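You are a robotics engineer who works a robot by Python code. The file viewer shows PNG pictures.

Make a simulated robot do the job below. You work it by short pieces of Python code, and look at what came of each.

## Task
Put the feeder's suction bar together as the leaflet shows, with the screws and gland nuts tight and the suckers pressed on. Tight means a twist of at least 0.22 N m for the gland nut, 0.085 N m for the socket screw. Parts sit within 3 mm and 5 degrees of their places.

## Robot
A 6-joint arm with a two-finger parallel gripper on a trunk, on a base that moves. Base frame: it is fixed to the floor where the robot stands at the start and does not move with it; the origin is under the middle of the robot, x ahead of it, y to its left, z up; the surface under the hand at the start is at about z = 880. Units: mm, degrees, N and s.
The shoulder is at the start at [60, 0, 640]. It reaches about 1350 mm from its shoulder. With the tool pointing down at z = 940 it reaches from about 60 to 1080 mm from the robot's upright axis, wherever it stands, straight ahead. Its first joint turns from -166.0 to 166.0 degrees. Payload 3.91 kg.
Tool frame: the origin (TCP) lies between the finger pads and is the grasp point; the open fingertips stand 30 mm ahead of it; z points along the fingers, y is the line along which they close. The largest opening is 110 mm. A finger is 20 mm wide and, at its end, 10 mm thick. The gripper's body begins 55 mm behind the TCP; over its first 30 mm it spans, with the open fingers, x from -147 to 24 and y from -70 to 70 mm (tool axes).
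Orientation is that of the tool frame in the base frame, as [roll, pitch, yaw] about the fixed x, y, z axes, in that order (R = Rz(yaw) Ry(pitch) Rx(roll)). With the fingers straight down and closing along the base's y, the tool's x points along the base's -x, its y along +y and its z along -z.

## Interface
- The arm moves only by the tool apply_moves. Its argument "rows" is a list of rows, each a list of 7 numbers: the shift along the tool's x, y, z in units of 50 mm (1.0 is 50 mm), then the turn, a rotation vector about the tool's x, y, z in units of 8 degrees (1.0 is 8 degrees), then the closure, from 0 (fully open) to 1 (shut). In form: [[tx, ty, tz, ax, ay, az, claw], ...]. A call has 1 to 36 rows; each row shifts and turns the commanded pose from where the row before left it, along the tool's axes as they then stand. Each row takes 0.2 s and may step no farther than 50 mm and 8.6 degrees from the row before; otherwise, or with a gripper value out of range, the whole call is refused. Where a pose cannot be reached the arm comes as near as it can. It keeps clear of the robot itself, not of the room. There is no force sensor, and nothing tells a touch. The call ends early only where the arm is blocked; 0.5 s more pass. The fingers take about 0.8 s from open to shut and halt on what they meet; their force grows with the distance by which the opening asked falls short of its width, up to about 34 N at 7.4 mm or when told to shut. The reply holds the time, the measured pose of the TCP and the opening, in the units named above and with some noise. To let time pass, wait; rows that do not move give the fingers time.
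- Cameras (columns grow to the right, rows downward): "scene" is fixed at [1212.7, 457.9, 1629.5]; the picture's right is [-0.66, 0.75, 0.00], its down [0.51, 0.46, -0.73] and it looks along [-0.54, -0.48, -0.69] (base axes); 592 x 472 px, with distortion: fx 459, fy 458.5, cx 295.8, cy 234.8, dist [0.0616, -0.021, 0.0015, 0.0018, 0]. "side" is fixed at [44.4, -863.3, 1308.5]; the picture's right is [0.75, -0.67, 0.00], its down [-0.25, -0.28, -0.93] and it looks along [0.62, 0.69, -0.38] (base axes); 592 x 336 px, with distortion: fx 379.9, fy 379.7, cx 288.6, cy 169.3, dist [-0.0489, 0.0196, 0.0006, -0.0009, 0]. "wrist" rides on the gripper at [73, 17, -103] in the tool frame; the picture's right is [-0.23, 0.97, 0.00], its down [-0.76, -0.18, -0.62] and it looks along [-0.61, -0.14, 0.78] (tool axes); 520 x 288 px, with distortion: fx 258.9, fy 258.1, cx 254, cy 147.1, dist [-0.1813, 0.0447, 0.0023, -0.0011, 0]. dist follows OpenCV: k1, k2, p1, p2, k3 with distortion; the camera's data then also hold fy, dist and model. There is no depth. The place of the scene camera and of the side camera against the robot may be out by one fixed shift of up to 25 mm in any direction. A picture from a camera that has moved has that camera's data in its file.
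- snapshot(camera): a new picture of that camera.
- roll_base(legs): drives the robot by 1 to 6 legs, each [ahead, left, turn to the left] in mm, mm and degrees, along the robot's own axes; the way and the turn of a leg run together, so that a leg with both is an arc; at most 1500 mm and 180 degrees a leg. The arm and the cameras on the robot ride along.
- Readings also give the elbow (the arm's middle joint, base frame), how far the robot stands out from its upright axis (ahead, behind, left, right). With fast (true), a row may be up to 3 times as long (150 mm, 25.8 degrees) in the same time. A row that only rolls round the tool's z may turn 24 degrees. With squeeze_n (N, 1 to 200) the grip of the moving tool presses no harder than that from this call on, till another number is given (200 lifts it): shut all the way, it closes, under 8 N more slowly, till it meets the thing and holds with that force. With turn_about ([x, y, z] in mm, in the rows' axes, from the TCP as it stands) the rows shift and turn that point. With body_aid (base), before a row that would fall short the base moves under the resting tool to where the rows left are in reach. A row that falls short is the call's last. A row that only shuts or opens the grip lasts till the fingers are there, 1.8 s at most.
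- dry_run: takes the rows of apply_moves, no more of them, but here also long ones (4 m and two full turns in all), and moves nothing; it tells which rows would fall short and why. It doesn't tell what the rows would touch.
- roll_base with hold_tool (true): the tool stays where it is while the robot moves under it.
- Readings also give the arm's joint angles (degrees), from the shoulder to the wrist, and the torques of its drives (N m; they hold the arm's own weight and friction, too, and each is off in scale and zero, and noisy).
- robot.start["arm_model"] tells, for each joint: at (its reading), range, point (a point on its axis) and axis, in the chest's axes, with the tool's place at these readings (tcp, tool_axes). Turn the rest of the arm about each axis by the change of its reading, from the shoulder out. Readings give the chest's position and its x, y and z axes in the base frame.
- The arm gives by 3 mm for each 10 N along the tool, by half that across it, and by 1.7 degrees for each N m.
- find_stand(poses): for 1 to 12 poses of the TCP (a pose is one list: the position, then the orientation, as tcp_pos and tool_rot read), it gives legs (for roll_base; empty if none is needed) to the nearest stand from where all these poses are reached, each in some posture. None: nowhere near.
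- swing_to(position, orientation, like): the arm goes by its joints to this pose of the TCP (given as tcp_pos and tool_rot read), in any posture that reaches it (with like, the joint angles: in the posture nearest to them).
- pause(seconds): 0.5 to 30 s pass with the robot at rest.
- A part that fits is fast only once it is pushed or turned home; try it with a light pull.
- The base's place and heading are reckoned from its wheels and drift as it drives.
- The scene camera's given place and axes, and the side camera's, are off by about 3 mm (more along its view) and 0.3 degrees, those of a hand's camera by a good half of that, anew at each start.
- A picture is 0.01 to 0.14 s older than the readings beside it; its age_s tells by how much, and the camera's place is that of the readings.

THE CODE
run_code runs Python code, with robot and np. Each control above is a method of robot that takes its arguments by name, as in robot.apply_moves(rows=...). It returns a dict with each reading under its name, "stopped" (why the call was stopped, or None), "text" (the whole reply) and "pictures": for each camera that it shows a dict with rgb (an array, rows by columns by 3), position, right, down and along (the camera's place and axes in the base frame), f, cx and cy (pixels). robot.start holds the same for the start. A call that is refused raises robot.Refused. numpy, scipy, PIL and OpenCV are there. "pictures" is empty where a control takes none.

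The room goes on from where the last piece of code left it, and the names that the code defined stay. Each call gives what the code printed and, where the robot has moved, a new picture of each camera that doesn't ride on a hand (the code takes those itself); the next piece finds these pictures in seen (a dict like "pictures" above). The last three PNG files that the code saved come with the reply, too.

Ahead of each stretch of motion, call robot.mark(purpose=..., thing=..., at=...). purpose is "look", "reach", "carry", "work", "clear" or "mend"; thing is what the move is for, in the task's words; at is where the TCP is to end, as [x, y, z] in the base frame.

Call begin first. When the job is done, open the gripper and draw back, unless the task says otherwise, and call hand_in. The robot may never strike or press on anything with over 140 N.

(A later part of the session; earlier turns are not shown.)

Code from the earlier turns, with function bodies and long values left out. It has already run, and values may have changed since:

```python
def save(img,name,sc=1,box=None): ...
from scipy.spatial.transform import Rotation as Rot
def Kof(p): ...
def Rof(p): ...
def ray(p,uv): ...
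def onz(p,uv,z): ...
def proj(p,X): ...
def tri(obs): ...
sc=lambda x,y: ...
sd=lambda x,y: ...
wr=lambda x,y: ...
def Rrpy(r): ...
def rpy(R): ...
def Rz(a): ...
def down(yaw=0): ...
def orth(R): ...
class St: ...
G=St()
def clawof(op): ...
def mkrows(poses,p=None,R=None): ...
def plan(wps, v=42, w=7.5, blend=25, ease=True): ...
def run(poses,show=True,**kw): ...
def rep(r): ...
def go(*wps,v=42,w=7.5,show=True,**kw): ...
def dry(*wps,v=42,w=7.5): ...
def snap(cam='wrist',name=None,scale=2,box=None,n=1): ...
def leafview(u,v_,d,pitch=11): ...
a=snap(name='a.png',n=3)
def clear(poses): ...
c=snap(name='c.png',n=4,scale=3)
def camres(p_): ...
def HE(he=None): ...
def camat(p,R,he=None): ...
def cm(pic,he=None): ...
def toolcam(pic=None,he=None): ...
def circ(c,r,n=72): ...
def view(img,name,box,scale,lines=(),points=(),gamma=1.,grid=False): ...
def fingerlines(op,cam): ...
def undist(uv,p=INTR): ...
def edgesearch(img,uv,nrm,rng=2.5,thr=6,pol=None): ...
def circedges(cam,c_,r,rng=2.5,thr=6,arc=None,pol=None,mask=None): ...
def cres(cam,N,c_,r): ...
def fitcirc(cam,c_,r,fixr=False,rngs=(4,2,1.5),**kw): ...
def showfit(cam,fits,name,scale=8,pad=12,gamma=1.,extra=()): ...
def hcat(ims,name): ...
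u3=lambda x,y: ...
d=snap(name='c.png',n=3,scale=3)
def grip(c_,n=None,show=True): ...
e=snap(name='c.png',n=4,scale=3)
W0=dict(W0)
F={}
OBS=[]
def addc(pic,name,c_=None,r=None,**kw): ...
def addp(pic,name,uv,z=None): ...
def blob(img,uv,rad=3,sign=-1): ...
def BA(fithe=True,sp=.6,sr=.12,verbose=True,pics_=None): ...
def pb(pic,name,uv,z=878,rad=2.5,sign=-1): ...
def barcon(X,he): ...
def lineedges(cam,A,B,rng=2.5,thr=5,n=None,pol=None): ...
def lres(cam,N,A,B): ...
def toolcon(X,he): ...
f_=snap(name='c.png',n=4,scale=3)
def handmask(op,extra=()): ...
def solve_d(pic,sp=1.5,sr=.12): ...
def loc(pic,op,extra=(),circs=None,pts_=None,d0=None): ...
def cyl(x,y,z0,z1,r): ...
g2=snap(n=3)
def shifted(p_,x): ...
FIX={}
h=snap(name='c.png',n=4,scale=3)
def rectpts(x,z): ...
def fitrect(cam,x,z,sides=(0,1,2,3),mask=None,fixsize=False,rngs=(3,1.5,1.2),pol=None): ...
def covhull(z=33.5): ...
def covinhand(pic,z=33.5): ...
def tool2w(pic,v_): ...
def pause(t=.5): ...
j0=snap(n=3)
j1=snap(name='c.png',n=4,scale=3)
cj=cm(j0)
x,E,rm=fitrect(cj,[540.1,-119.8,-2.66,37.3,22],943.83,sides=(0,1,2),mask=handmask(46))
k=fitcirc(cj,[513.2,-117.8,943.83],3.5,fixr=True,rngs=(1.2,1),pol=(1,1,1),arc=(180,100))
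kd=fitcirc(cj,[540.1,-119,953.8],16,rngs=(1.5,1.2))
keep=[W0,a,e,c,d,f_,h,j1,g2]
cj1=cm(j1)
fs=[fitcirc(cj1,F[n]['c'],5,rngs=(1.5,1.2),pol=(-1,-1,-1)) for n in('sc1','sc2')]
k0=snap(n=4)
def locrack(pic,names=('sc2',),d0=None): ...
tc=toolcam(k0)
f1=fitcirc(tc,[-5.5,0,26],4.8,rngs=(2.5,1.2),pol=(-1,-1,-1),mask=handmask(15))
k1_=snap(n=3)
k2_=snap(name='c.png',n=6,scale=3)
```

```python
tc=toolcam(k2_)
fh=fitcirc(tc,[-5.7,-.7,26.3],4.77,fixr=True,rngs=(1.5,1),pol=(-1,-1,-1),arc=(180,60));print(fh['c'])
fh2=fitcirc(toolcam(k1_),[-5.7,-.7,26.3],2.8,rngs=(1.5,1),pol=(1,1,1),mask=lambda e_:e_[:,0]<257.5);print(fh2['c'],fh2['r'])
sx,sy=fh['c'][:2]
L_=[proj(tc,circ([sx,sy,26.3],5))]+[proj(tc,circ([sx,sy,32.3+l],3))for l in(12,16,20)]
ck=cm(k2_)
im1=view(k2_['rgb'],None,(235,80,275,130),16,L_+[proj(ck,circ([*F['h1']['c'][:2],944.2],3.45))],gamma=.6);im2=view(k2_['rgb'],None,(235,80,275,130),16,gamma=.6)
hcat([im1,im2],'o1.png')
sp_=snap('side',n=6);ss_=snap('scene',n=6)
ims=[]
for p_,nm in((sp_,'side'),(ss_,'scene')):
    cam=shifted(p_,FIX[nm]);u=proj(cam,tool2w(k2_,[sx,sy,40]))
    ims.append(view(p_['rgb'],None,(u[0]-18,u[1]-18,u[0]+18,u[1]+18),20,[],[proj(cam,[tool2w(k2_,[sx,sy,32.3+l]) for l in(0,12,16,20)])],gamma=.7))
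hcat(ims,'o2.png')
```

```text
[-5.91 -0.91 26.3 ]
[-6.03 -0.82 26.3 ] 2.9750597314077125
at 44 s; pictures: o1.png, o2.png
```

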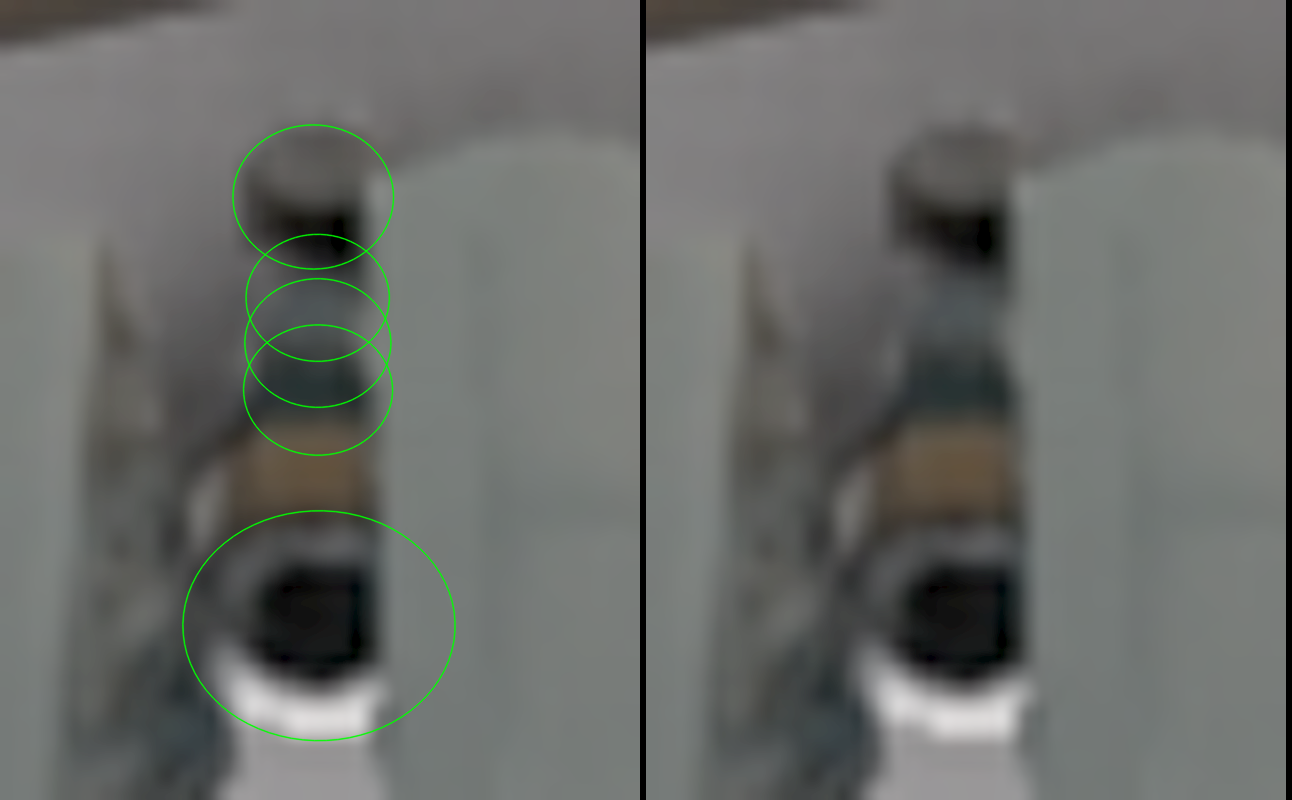

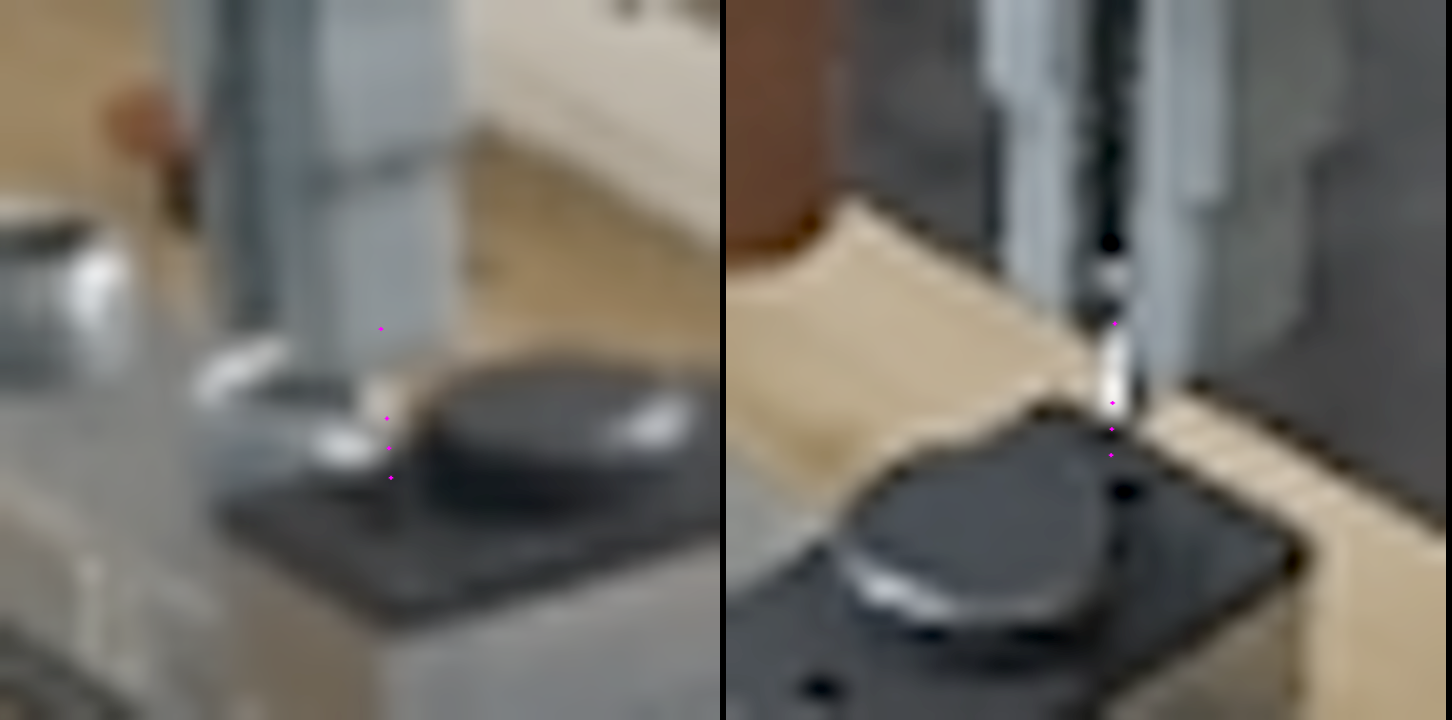

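```python
go(((506.5,-117.3,994),),v=6)
SX=np.array([-5.9,-.85,48.3])
def scr(hole,name='o1.png',op=10,S_=None):
    S_=SX if S_ is None else S_
    q=snap(n=5);loc(q,op,pts_=[],d0=[0,0,0,0,0,0]);print('tip-hole',tool2w(q,S_)-F[hole]['c'])
    ck=cm(q);tc=toolcam(q);u=proj(tc,[S_[0],S_[1],36]);box=(u[0]-22,u[1]-28,u[0]+22,u[1]+22)
    hcat([view(q['rgb'],None,box,14,[proj(tc,circ([S_[0],S_[1],S_[2]-22],5)),proj(ck,circ([*F[hole]['c'][:2],944.2],3.45))],gamma=.6),view(q['rgb'],None,box,14,gamma=.6)],name);return q
k3_=scr('h1')
```

```text
t 44.4 tcp [505.2, -115.9, 994.9] err [-1.3  1.4  0.9] rot err [-0.01, -0.2, 0.3] open 8.4 q [14.7, -13.3, 0.0, 110.9, 0.0, 82.1, -12.5] tq [-0.52, -9.55, 1.02, -20.22, -0.3, 0.22, -0.02]
loc 29 d [ 0.97 -0.32  0.42 -0.03  0.02  0.25] tcp [ 507.47 -117.62  994.42] cost 35.9 ['b1', 'b2', 'b3', 'b4']
tip-hole [ 0.46 -0.38  6.92]
at 44 s; pictures: scene, side, o1.png
```

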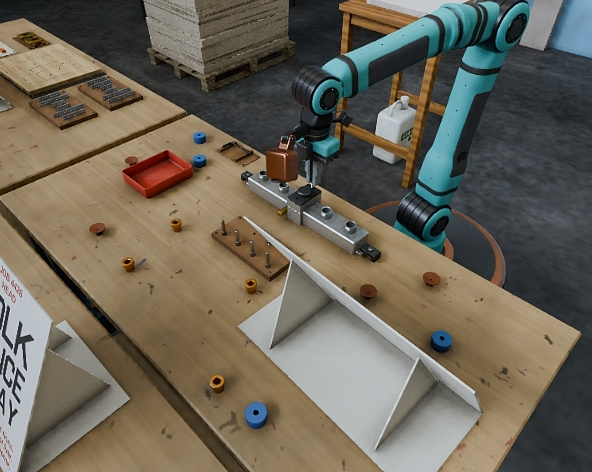

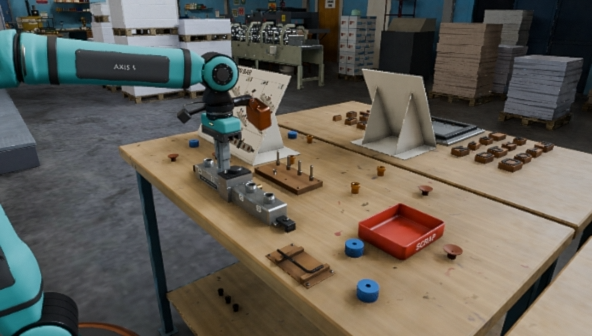

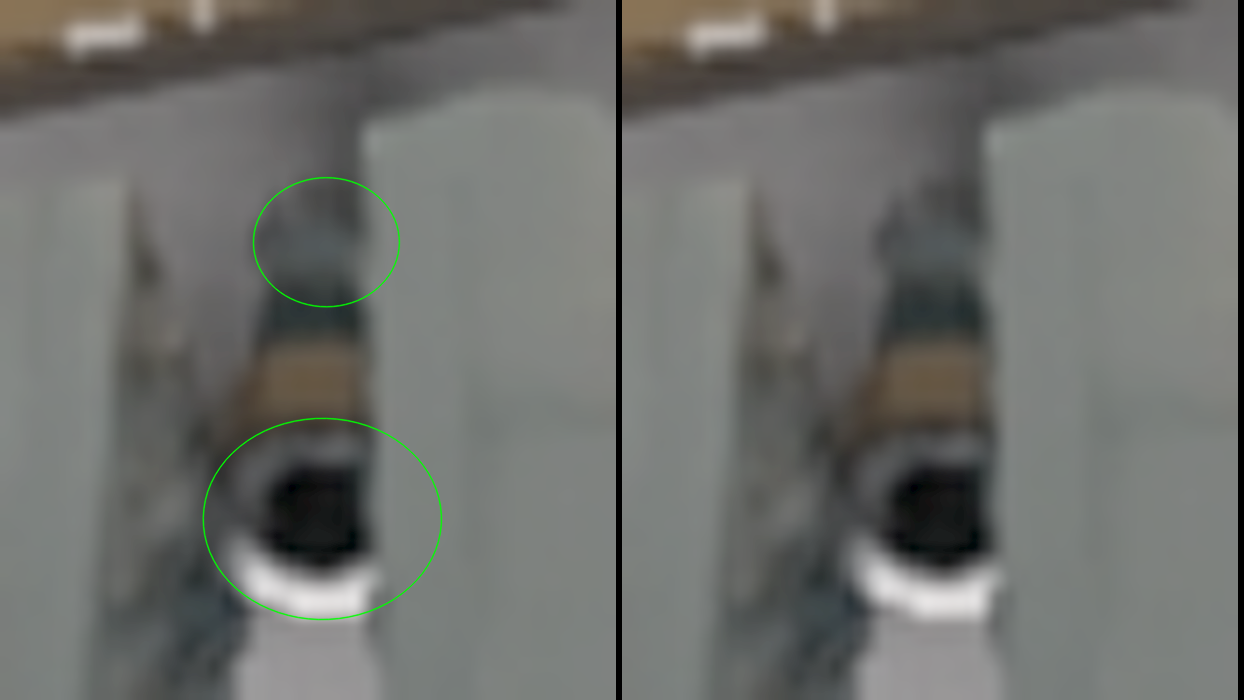

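```python
run([(np.array([506.2,-116.7,993.5]),G.R,1),(np.array([506.2,-116.7,991.5]),G.R,1),(np.array([506.2,-116.7,989]),G.R,1)])
k4_=scr('h1')
```

```text
t 45.4 tcp [505.8, -115.4, 988.8] err [-0.4  1.3 -0.2] rot err [-0.01, -0.2, 0.3] open 8.4 q [14.6, -13.3, 0.0, 111.4, 0.1, 81.5, -12.5] tq [-0.78, -8.73, 0.97, -20.6, -0.32, 0.24, -0.06]
loc 30 d [ 1.04 -0.5   0.3  -0.03  0.01  0.25] tcp [ 507.24 -117.2   989.3 ] cost 34.6 ['b1', 'b2', 'b3', 'b4']
tip-hole [0.24 0.04 1.8 ]
at 45 s; pictures: scene, side, o1.png
```

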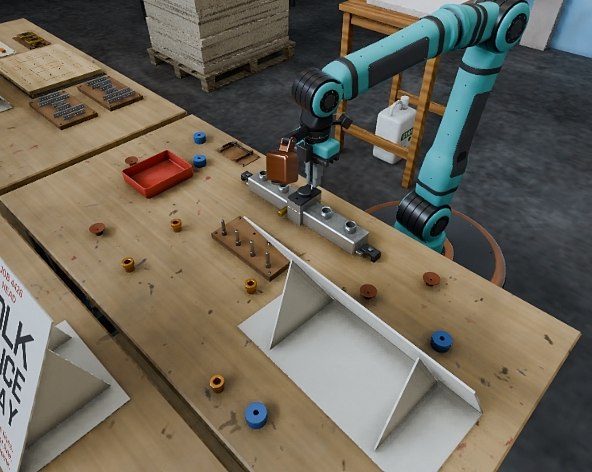

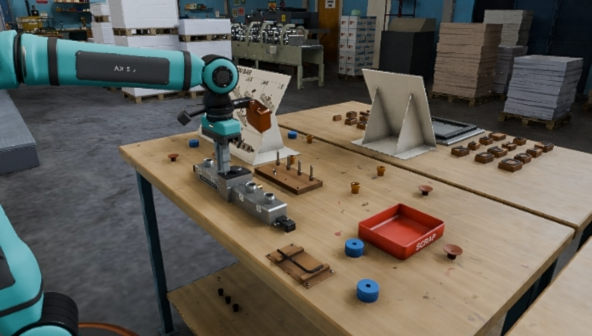

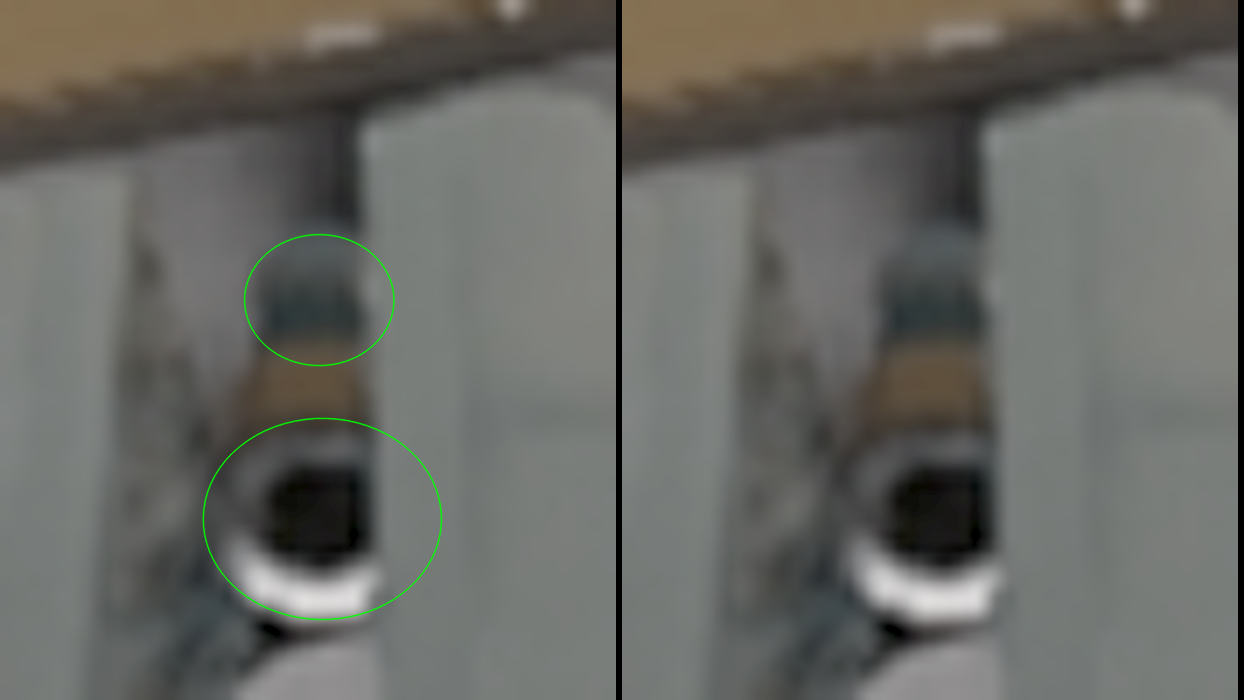

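```python
def feed(dz,zmin,base,lim=1.3):
    while G.p[2]-dz>=zmin-1e-6:
        r=run([(G.p-[0,0,dz],G.R,G.c)])
        if r['joint torques'][3]-base>lim: return True
    return False
print(feed(2.5,979,-20.4))
k5_=scr('h1')
```

```text
t 46.0 tcp [505.3, -116.3, 987.0] err [-0.9  0.4  0.5] rot err [-0.01, -0.2, 0.3] open 8.4 q [14.7, -13.3, 0.0, 111.7, 0.1, 81.3, -12.5] tq [-0.86, -8.18, 0.51, -20.02, -0.26, 0.29, 0.0]
t 46.8 tcp [506.5, -115.3, 985.5] err [0.3 1.4 1.5] rot err [-0.01, -0.2, 0.3] open 8.4 q [14.7, -13.2, 0.0, 111.9, 0.1, 81.0, -12.5] tq [-0.06, -8.65, 0.51, -21.07, -0.21, 0.34, -0.02]
t 47.3 tcp [505.8, -117.1, 980.4] err [-0.4 -0.4 -1.1] rot err [-0.02, -0.5, 0.3] open 8.4 q [14.7, -13.2, 0.0, 112.2, 0.1, 80.6, -12.5] tq [0.03, -10.09, 0.66, -19.42, -0.37, 0.77, -0.04]
t 47.8 tcp [504.6, -116.3, 978.5] err [-1.6  0.4 -0.5] rot err [0.08, -0.4, 0.2] open 8.5 q [14.7, -13.2, 0.0, 112.4, 0.1, 80.3, -12.5] tq [0.06, -10.68, 0.77, -18.97, -0.69, 0.8, 0.01]
True
loc 31 d [ 1.84 -0.8  -0.29 -0.04  0.01  0.25] tcp [ 508.04 -117.5   978.71] cost 47.3 ['b1', 'b2', 'b3', 'b4']
tip-hole [ 1.04 -0.27 -8.79]
at 48 s; pictures: scene, side, o1.png
```

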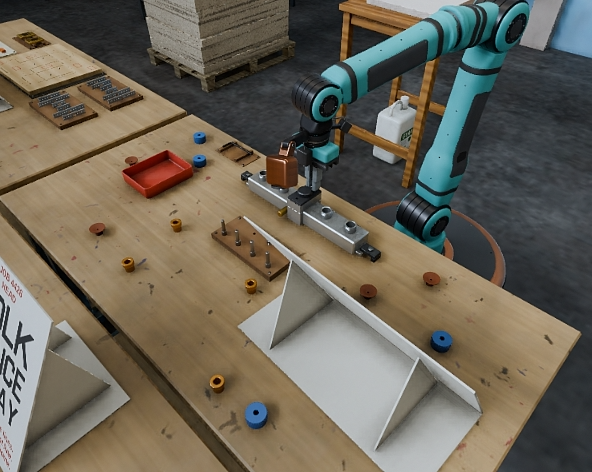

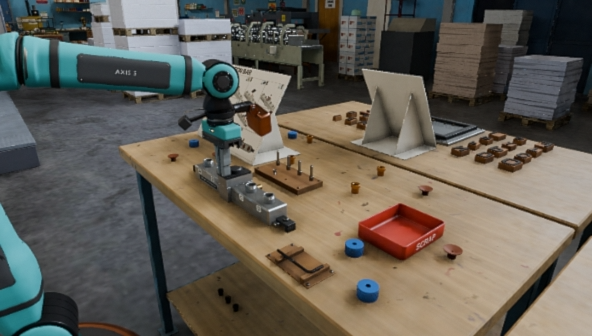

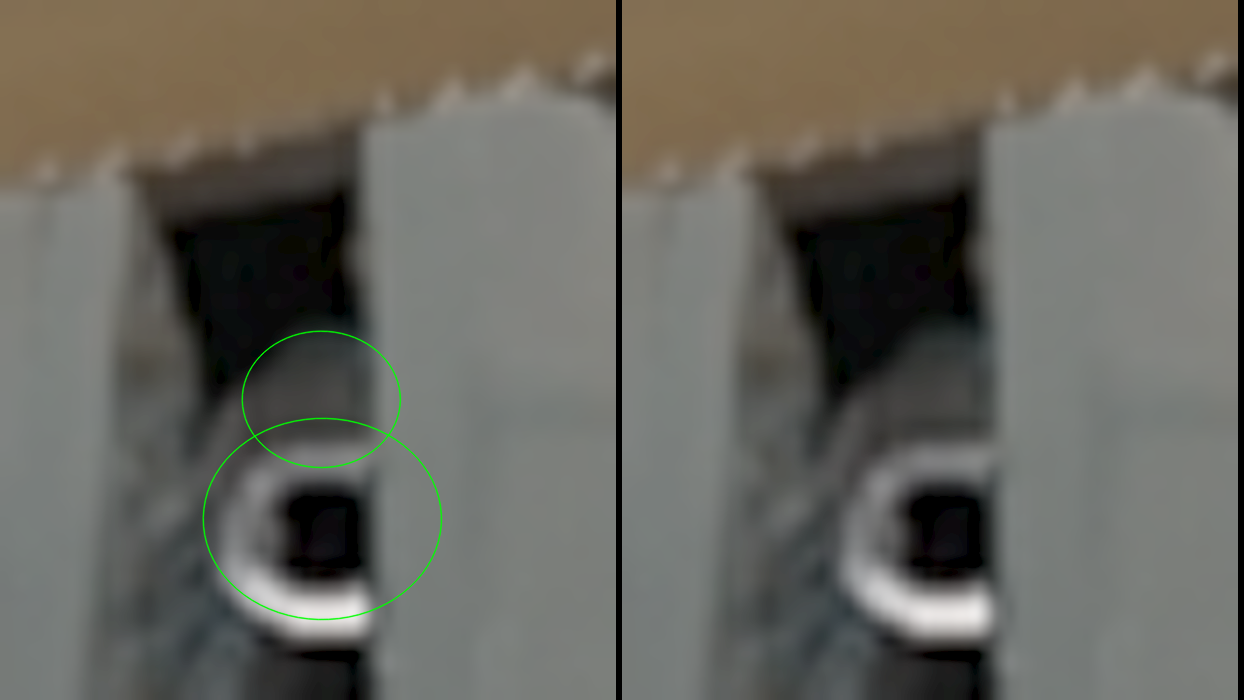

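```python
robot.mark(purpose='work',thing='socket screw',at=G.p.tolist())
grip(clawof(15))
k6_=snap(n=6);loc(k6_,15,pts_=[],d0=[0,0,0,0,0,0])
def head(q,hole,z0,op=15,name='o1.png'):
    ck=cm(q);c_=F[hole]['c'].copy();c_[2]=z0
    f=fitcirc(ck,c_,4.8,fixr=True,rngs=(2.5,1.5,1),pol=(-1,-1,-1),mask=handmask(op-1.5))
    o,d_=ray(ck,proj(ck,f['c']));h_=F[hole]['c'];t=((h_-o)[:2]@d_[:2])/(d_[:2]@d_[:2]);X=o+t*d_
    print('head z if on axis %.2f'%X[2],'side off',(X-h_)[:2],'rms %.2f'%f['rms'],f['n'])
    if name: showfit(ck,[f],name,12,pad=28,gamma=.6)
    return X[2]
head(k6_,'h1',953);
```

```text
t 48.6 tcp [506.2, -116.6, 978.4] err [ 0.   0.1 -0.6] rot err [0.2, -0.01, 0.2] open 15.4 q [14.8, -13.1, 0.0, 112.4, 0.3, 80.6, -12.6] tq [-0.98, -8.51, 0.77, -20.38, -0.24, 0.22, -0.01]
loc 32 d [ 0.68 -1.31 -0.66  0.17  0.03  0.13] tcp [ 506.88 -118.01  978.34] cost 48.7 ['b1', 'b2', 'b3', 'b4']
head z if on axis 955.23 side off [0.06 0.25] rms 0.17 17
  c [ 514.31 -118.45  953.  ] r 4.80 rms 0.17 n 17
at 49 s; pictures: scene, side, o1.png
```

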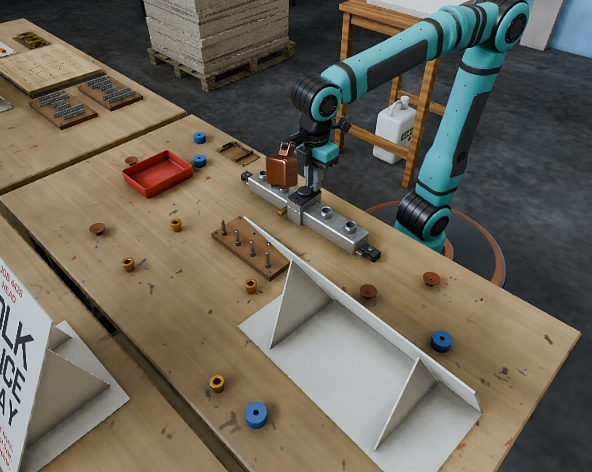

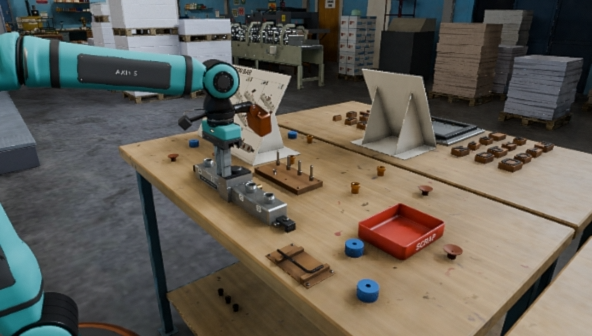

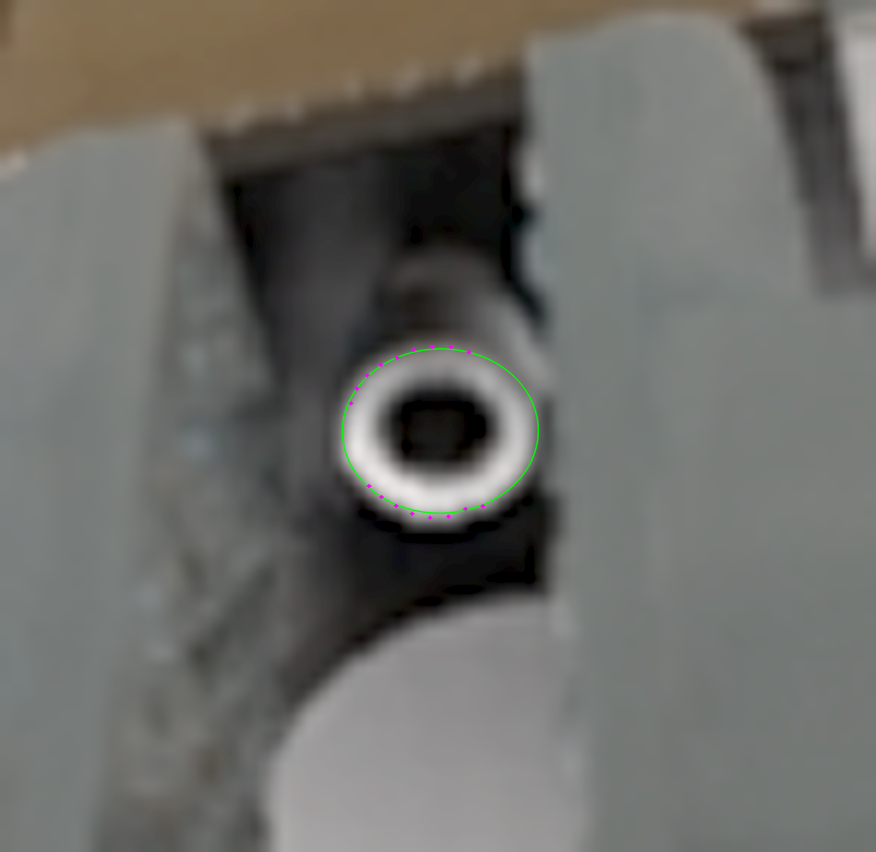

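```python
def yawof(R=None):
    R=G.R if R is None else R; return float(np.degrees(np.arctan2(-R[1,0],-R[0,0])))
def runrows(rows,piv=(0,0,0),show=True,**kw):
    piv=np.array(piv,float);r=None
    if np.any(piv): kw['turn_about']=piv.tolist()
    for i in range(0,len(rows),36):
        ch=[[float(v) for v in w_] for w_ in rows[i:i+36]]; r=robot.apply_moves(rows=ch,**kw);G.r=r
        P=G.p+G.R@piv;R=G.R.copy()
        for w_ in ch: P=P+R@np.array(w_[:3])*50;R=R@Rot.from_rotvec(np.array(w_[3:6])*8,degrees=True).as_matrix()
        G.p=P-R@piv;G.R=orth(R);G.c=ch[-1][6]
        G.log.append((G.p.copy(),G.R.copy(),G.c,{k:v for k,v in r.items() if k not in('pictures','text')}))
        if r['stopped']: print('STOPPED',r['text']);raise RuntimeError('stopped')
    if show: rep(r)
    return r
def roll(deg,c_,mx=23.9): # positive = clockwise seen from above
    n=int(np.ceil(abs(deg)/mx));return [[0,0,0,0,0,deg/n/8,c_]]*n
def hold(c_,n=1): return [[0,0,0,0,0,0,c_]]*n
def dzrow(mm,c_): return [[0,0,mm/50,0,0,0,c_]]
def shiftrow(dw,c_,R=None): return [[*((G.R if R is None else R).T@np.array(dw,float)/50),0,0,0,c_]]
PIV=np.array([-7,-.8,0.]);OP=clawof(14.5)
AX=np.array([F['h1']['c'][0]-.9,F['h1']['c'][1]+.7,979.6])
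runrows(shiftrow(AX-(G.p+G.R@PIV),OP)+roll(-34.5,OP),PIV);print(yawof())
m1=snap(name='c.png',scale=3,n=5);loc(m1,14.5,pts_=[],d0=[0,0,0,0,0,0]);head(m1,'h1',955,14.5);
```

```text
Traceback (most recent call last):
  File "code43", line 22, in <module>
    runrows(shiftrow(AX-(G.p+G.R@PIV),OP)+roll(-34.5,OP),PIV);print(yawof())
    ~~~~~~~^^^^^^^^^^^^^^^^^^^^^^^^^^^^^^^^^^^^^^^^^^^^^^^^^^
  File "code43", line 7, in runrows
    ch=[[float(v) for v in w_] for w_ in rows[i:i+36]]; r=robot.apply_moves(rows=ch,**kw);G.r=r
                                                          ~~~~~~~~~~~~~~~~~^^^^^^^^^^^^^^
Refused: row 2 steps farther than a row can; nothing moved
at 49 s; pictures: scene, side
```

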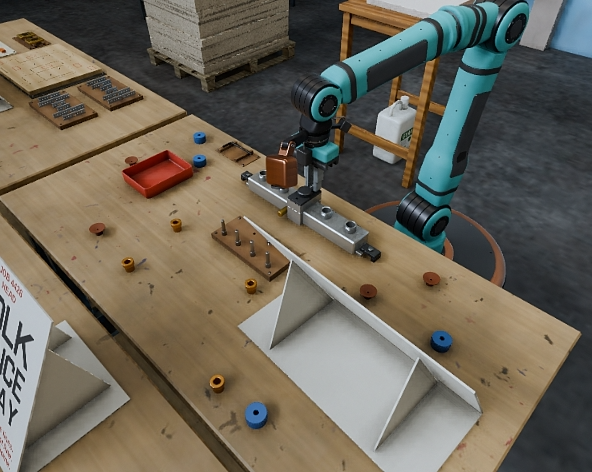

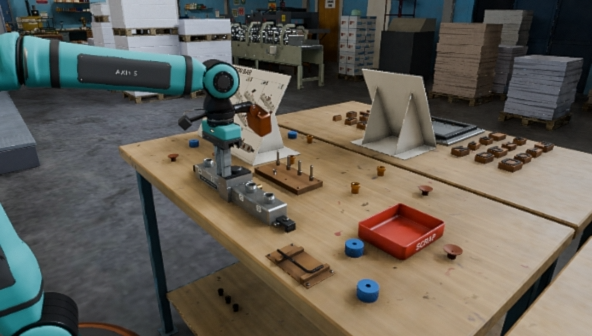

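```python
runrows(shiftrow(AX-(G.p+G.R@PIV),OP)+roll(-34,OP,8.55),PIV);print(yawof())
m1=snap(name='c.png',scale=3,n=5);loc(m1,14.5,pts_=[],d0=[0,0,0,0,0,0]);head(m1,'h1',955,14.5);
```

```text
t 50.1 tcp [505.6, -119.8, 979.5] err [ 0.03  0.82 -0.1 ] rot err [0.12, 0.19, 0.1] open 15.4 q [15.1, -13.0, 0.0, 112.2, 0.0, 80.9, -46.7] tq [0.01, -8.81, 0.95, -20.83, -0.12, 0.43, -0.09]
31.500000000000007
loc 33 d [ 0.65 -0.85 -0.7  -0.02  0.1   0.11] tcp [ 506.22 -121.48  978.9 ] cost 53.1 ['b1', 'b2', 'b3']
head z if on axis 955.05 side off [ 0.08 -0.22] rms 0.22 15
  c [ 512.96 -118.56  955.  ] r 4.80 rms 0.22 n 15
at 50 s; pictures: scene, side, c.png, o1.png
```

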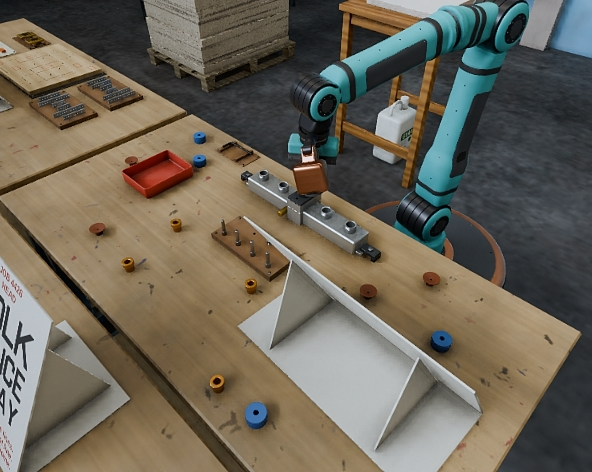

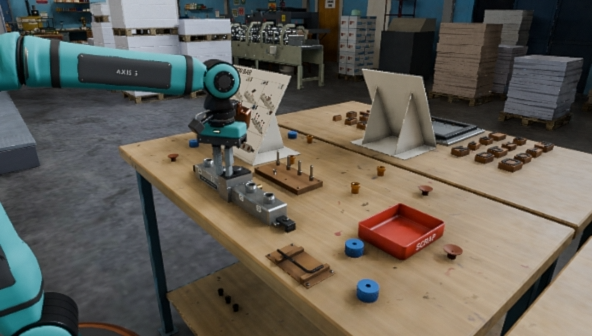

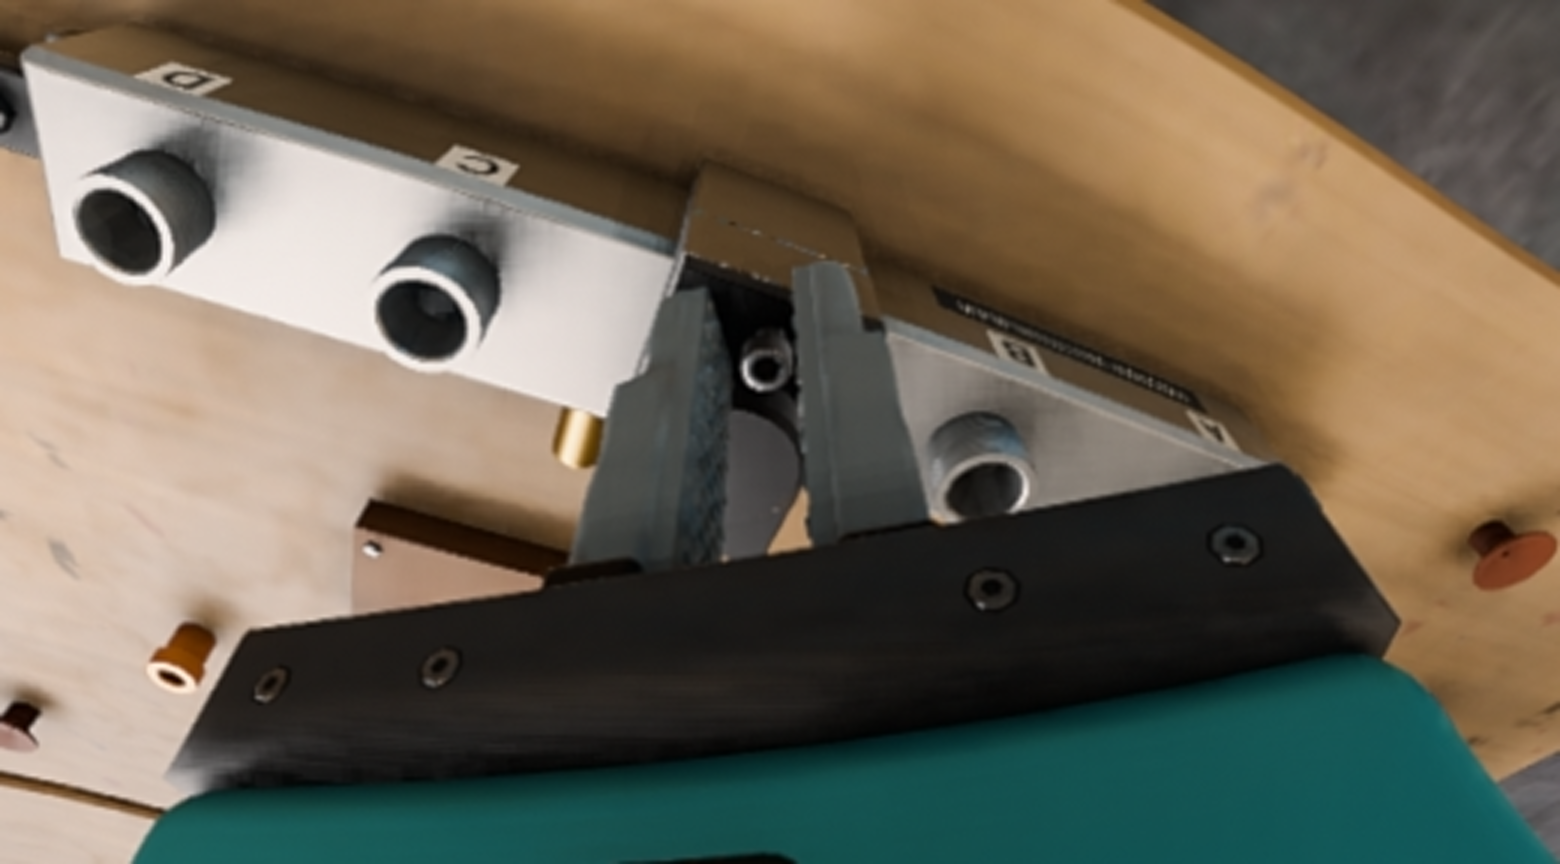

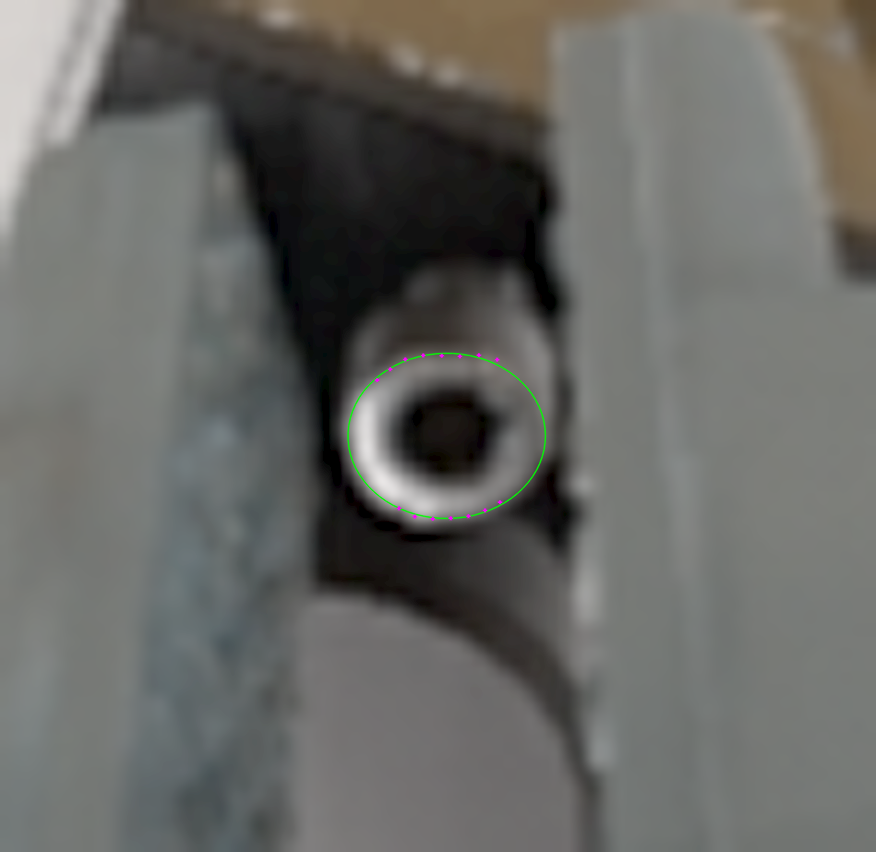

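```python
runrows(hold(1)+dzrow(1.0,1),PIV)
m2=snap(n=3);loc(m2,9,pts_=[],d0=m1['d'])
runrows(roll(68,1,8.55),PIV);print(yawof())
m3=snap(n=3);loc(m3,9,pts_=[],d0=m1['d'])
runrows(hold(OP),PIV)
m4=snap(n=5);loc(m4,14.5,pts_=[],d0=m3['d']);head(m4,'h1',955,14.5)
hcat([view(q['rgb'],None,(232,95,278,145),9,gamma=.6) for q in(m2,m3,m4)],'o2.png')
```

```text
t 51.0 tcp [505.6, -120.1, 979.5] err [0.03 0.52 0.9 ] rot err [0.12, 0.19, 0.1] open 8.8 q [15.1, -13.0, 0.0, 112.2, 0.0, 80.9, -46.8] tq [-1.34, -8.13, 0.96, -19.03, -0.05, 0.69, 0.02]
loc 34 d [ 0.67 -1.22  0.32 -0.03  0.09  0.07] tcp [ 506.23 -121.84  978.92] cost 53.1 ['b1', 'b2', 'b3']
t 53.1 tcp [504.7, -112.4, 978.8] err [-2.1   0.44  0.2 ] rot err [-0.2, -0.1, -0.1] open 8.8 q [14.0, -13.2, 0.0, 112.4, -0.3, 80.7, 22.6] tq [-2.48, -7.33, 0.78, -19.08, 0.42, -0.33, -0.07]
-36.499999999999986
loc 35 d [ 0.93 -0.69 -0.74 -0.07  0.04  0.09] tcp [ 507.73 -113.53  977.86] cost 13.4 ['b3']
t 53.7 tcp [505.9, -111.3, 978.2] err [-0.9   1.54 -0.4 ] rot err [0.1, -0.2, 0.0] open 14.7 q [14.2, -13.3, 0.0, 112.6, 0.1, 80.4, 22.5] tq [-0.13, -9.5, 0.48, -20.07, -0.34, 0.24, -0.09]
loc 36 d [ 0.94  0.06 -0.07 -0.06  0.04  0.09] tcp [ 507.74 -112.78  978.53] cost 12.2 ['b3']
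head z if on axis 956.14 side off [0.11 0.09] rms 0.28 16
  c [ 513.45 -118.83  955.  ] r 4.80 rms 0.28 n 16
at 54 s; pictures: scene, side, o1.png, o2.png
```

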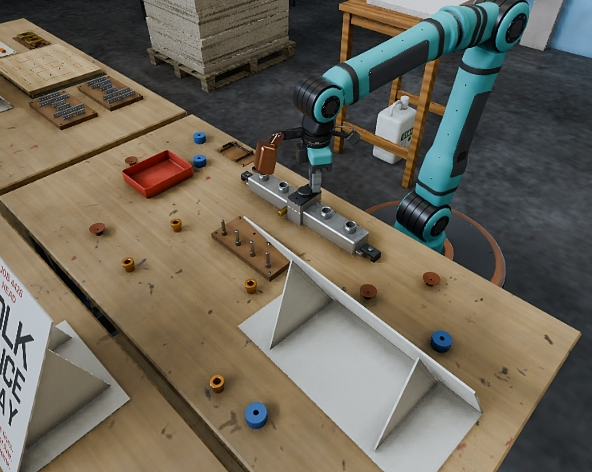

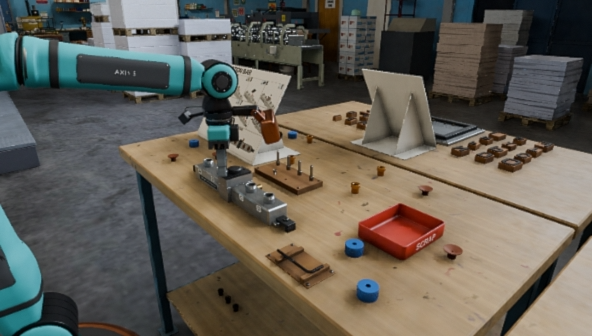

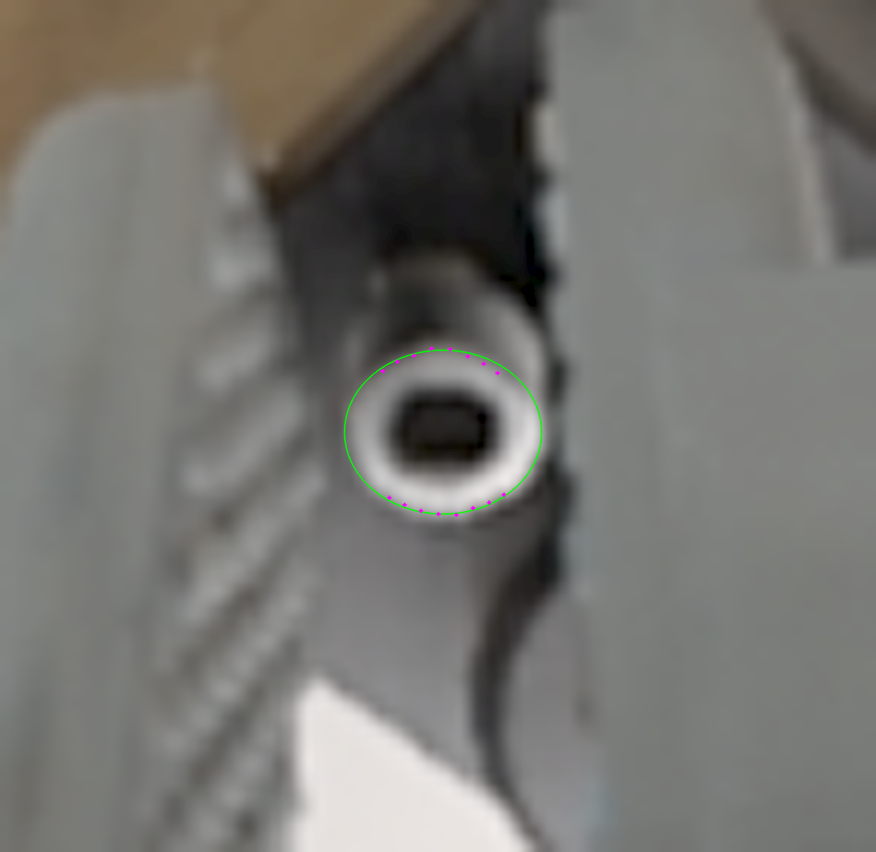

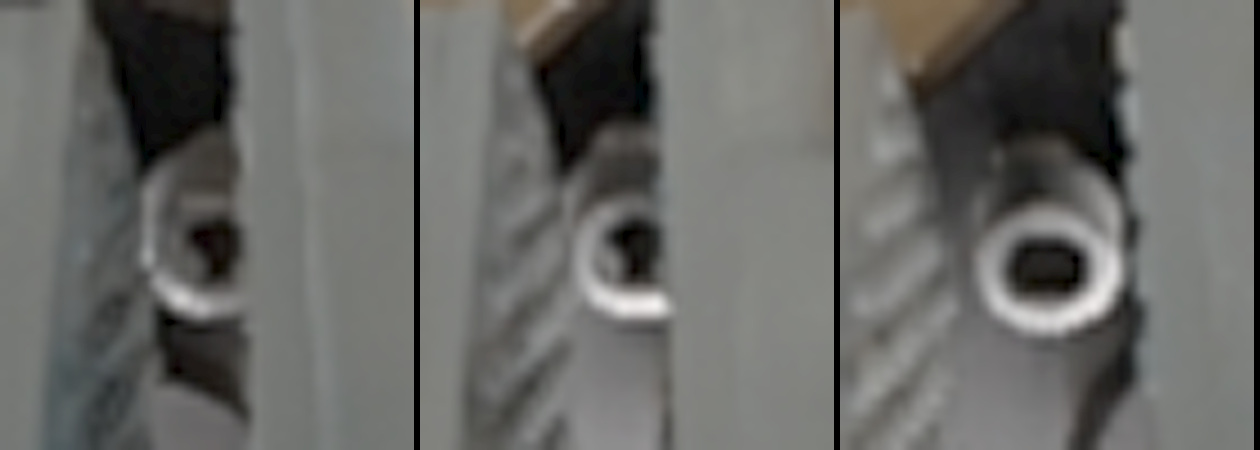

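```python
def back(deg,up=0.): return [[0,0,-up/50/4,0,0,-deg/4/8,OP]]*4
def fwd(deg,dn=0.,n=4): return [[0,0,dn/50/n,0,0,deg/n/8,1]]*n
def stroke(deg=68,dn=.8): return back(deg,dn)+hold(OP)+hold(1)+fwd(deg,dn)+hold(1)+hold(OP)
runrows(stroke()*3,PIV,fast=True)
runrows(stroke()+back(68,.8)+hold(OP),PIV,fast=True);print(yawof())
m5=snap(n=5);loc(m5,14.5,pts_=[],d0=m1['d']);head(m5,'h1',955,14.5);
```

```text
t 62.2 tcp [505.4, -112.4, 976.4] err [-1.4   0.44 -2.2 ] rot err [0.1, 0.3, 0.1] open 14.3 q [14.3, -13.0, 0.0, 112.4, 0.1, 80.8, 22.1] tq [-0.28, -9.6, 0.48, -20.53, -0.29, 0.28, 0.03]
t 66.4 tcp [503.7, -118.9, 979.8] err [-1.87  1.72  0.4 ] rot err [0.05, -0.09, 0.1] open 14.3 q [15.1, -13.3, 0.0, 112.4, 0.0, 80.6, -46.8] tq [-0.38, -8.36, 0.61, -20.83, -0.18, 0.45, 0.0]
31.500000000000032
loc 37 d [-0.15 -0.63  0.42 -0.1   0.1   0.18] tcp [ 505.42 -121.25  979.82] cost 53.7 ['b1', 'b2', 'b3']
head z if on axis 954.24 side off [ 0.1 -0.3] rms 0.20 14
  c [ 512.49 -118.8   955.  ] r 4.80 rms 0.20 n 14
at 66 s; pictures: scene, side, o1.png
```

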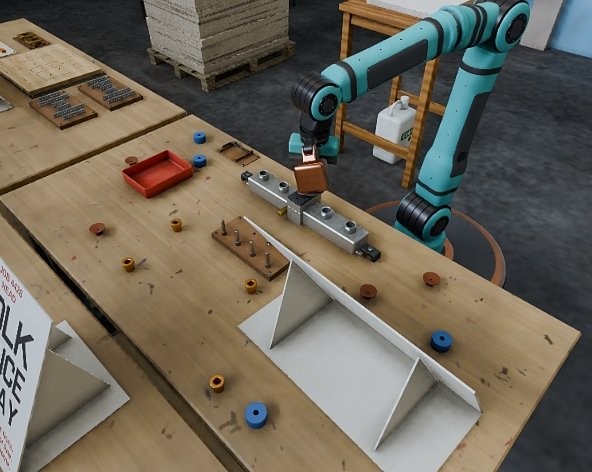

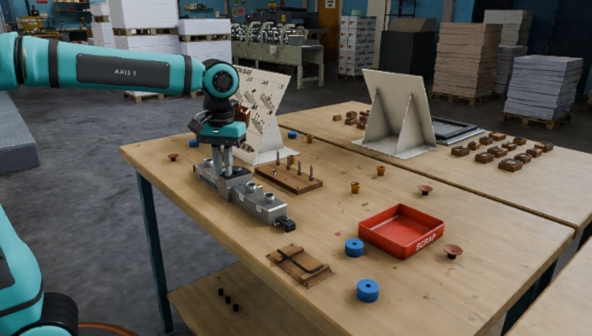

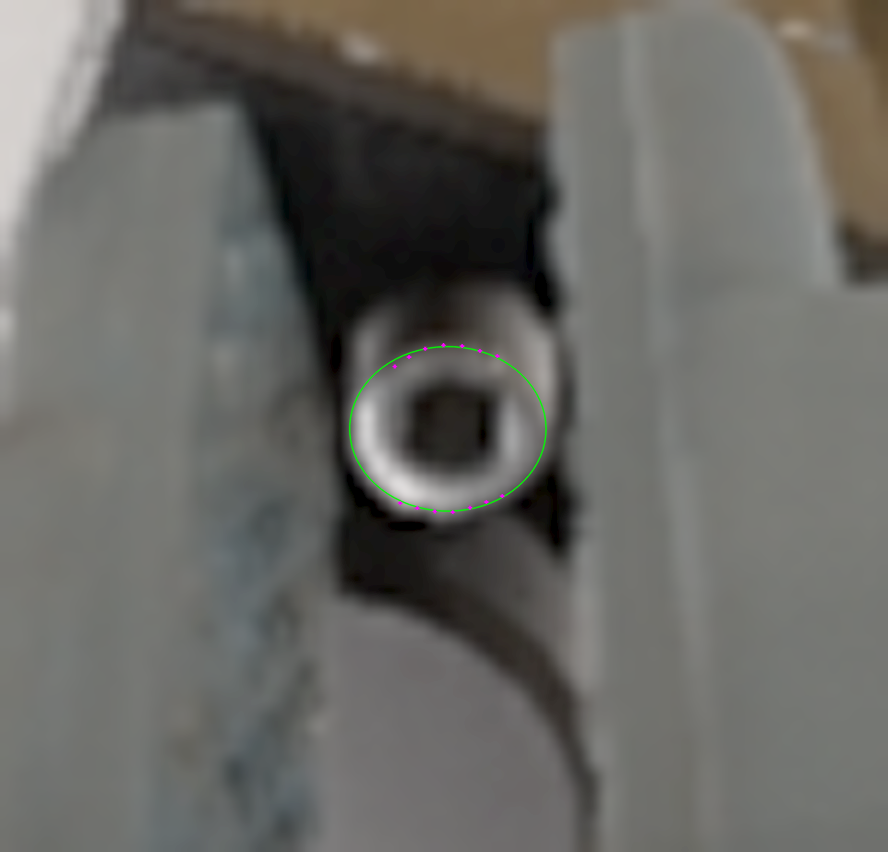

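```python
def back(deg,up=0.,n=3): return [[0,0,-up/50/n,0,0,-deg/n/8,OP]]*n
def fwd(deg,dn=0.,n=3): return [[0,0,dn/50/n,0,0,deg/n/8,1]]*n
def cyc(deg=69,dn=.2,up=.2): return hold(1)+fwd(deg,dn)+hold(OP)+back(deg,up)
runrows(cyc(69,.3,0)*4,PIV,fast=True)
runrows(cyc()*4,PIV,fast=True);print(yawof(),G.p)
m6=snap(n=5);loc(m6,14.5,pts_=[],d0=m1['d']);head(m6,'h1',953,14.5);
```

```text
t 74.8 tcp [504.1, -119.0, 978.7] err [-1.47  1.62  0.5 ] rot err [0.0, 0.0, 0.5] open 14.7 q [15.1, -13.1, 0.0, 112.4, 0.1, 80.7, -47.1] tq [0.32, -8.5, 0.64, -20.57, -0.11, 0.46, 0.05]
t 83.8 tcp [504.4, -120.4, 978.4] err [-1.17  0.22  0.2 ] rot err [-0.19, 0.12, 0.0] open 14.8 q [15.0, -13.1, 0.0, 112.4, -0.2, 80.6, -46.5] tq [-0.37, -9.29, 0.74, -20.15, -0.1, 0.41, -0.06]
31.500000000000032 [ 505.57 -120.62  978.2 ]
loc 38 d [ 0.41 -1.15  0.13 -0.11  0.1   0.09] tcp [ 505.97 -121.77  978.33] cost 51.8 ['b1', 'b2']
head z if on axis 953.06 side off [ 0.03 -0.08] rms 0.17 15
  c [ 512.92 -118.41  953.  ] r 4.80 rms 0.17 n 15
at 84 s; pictures: scene, side, o1.png
```

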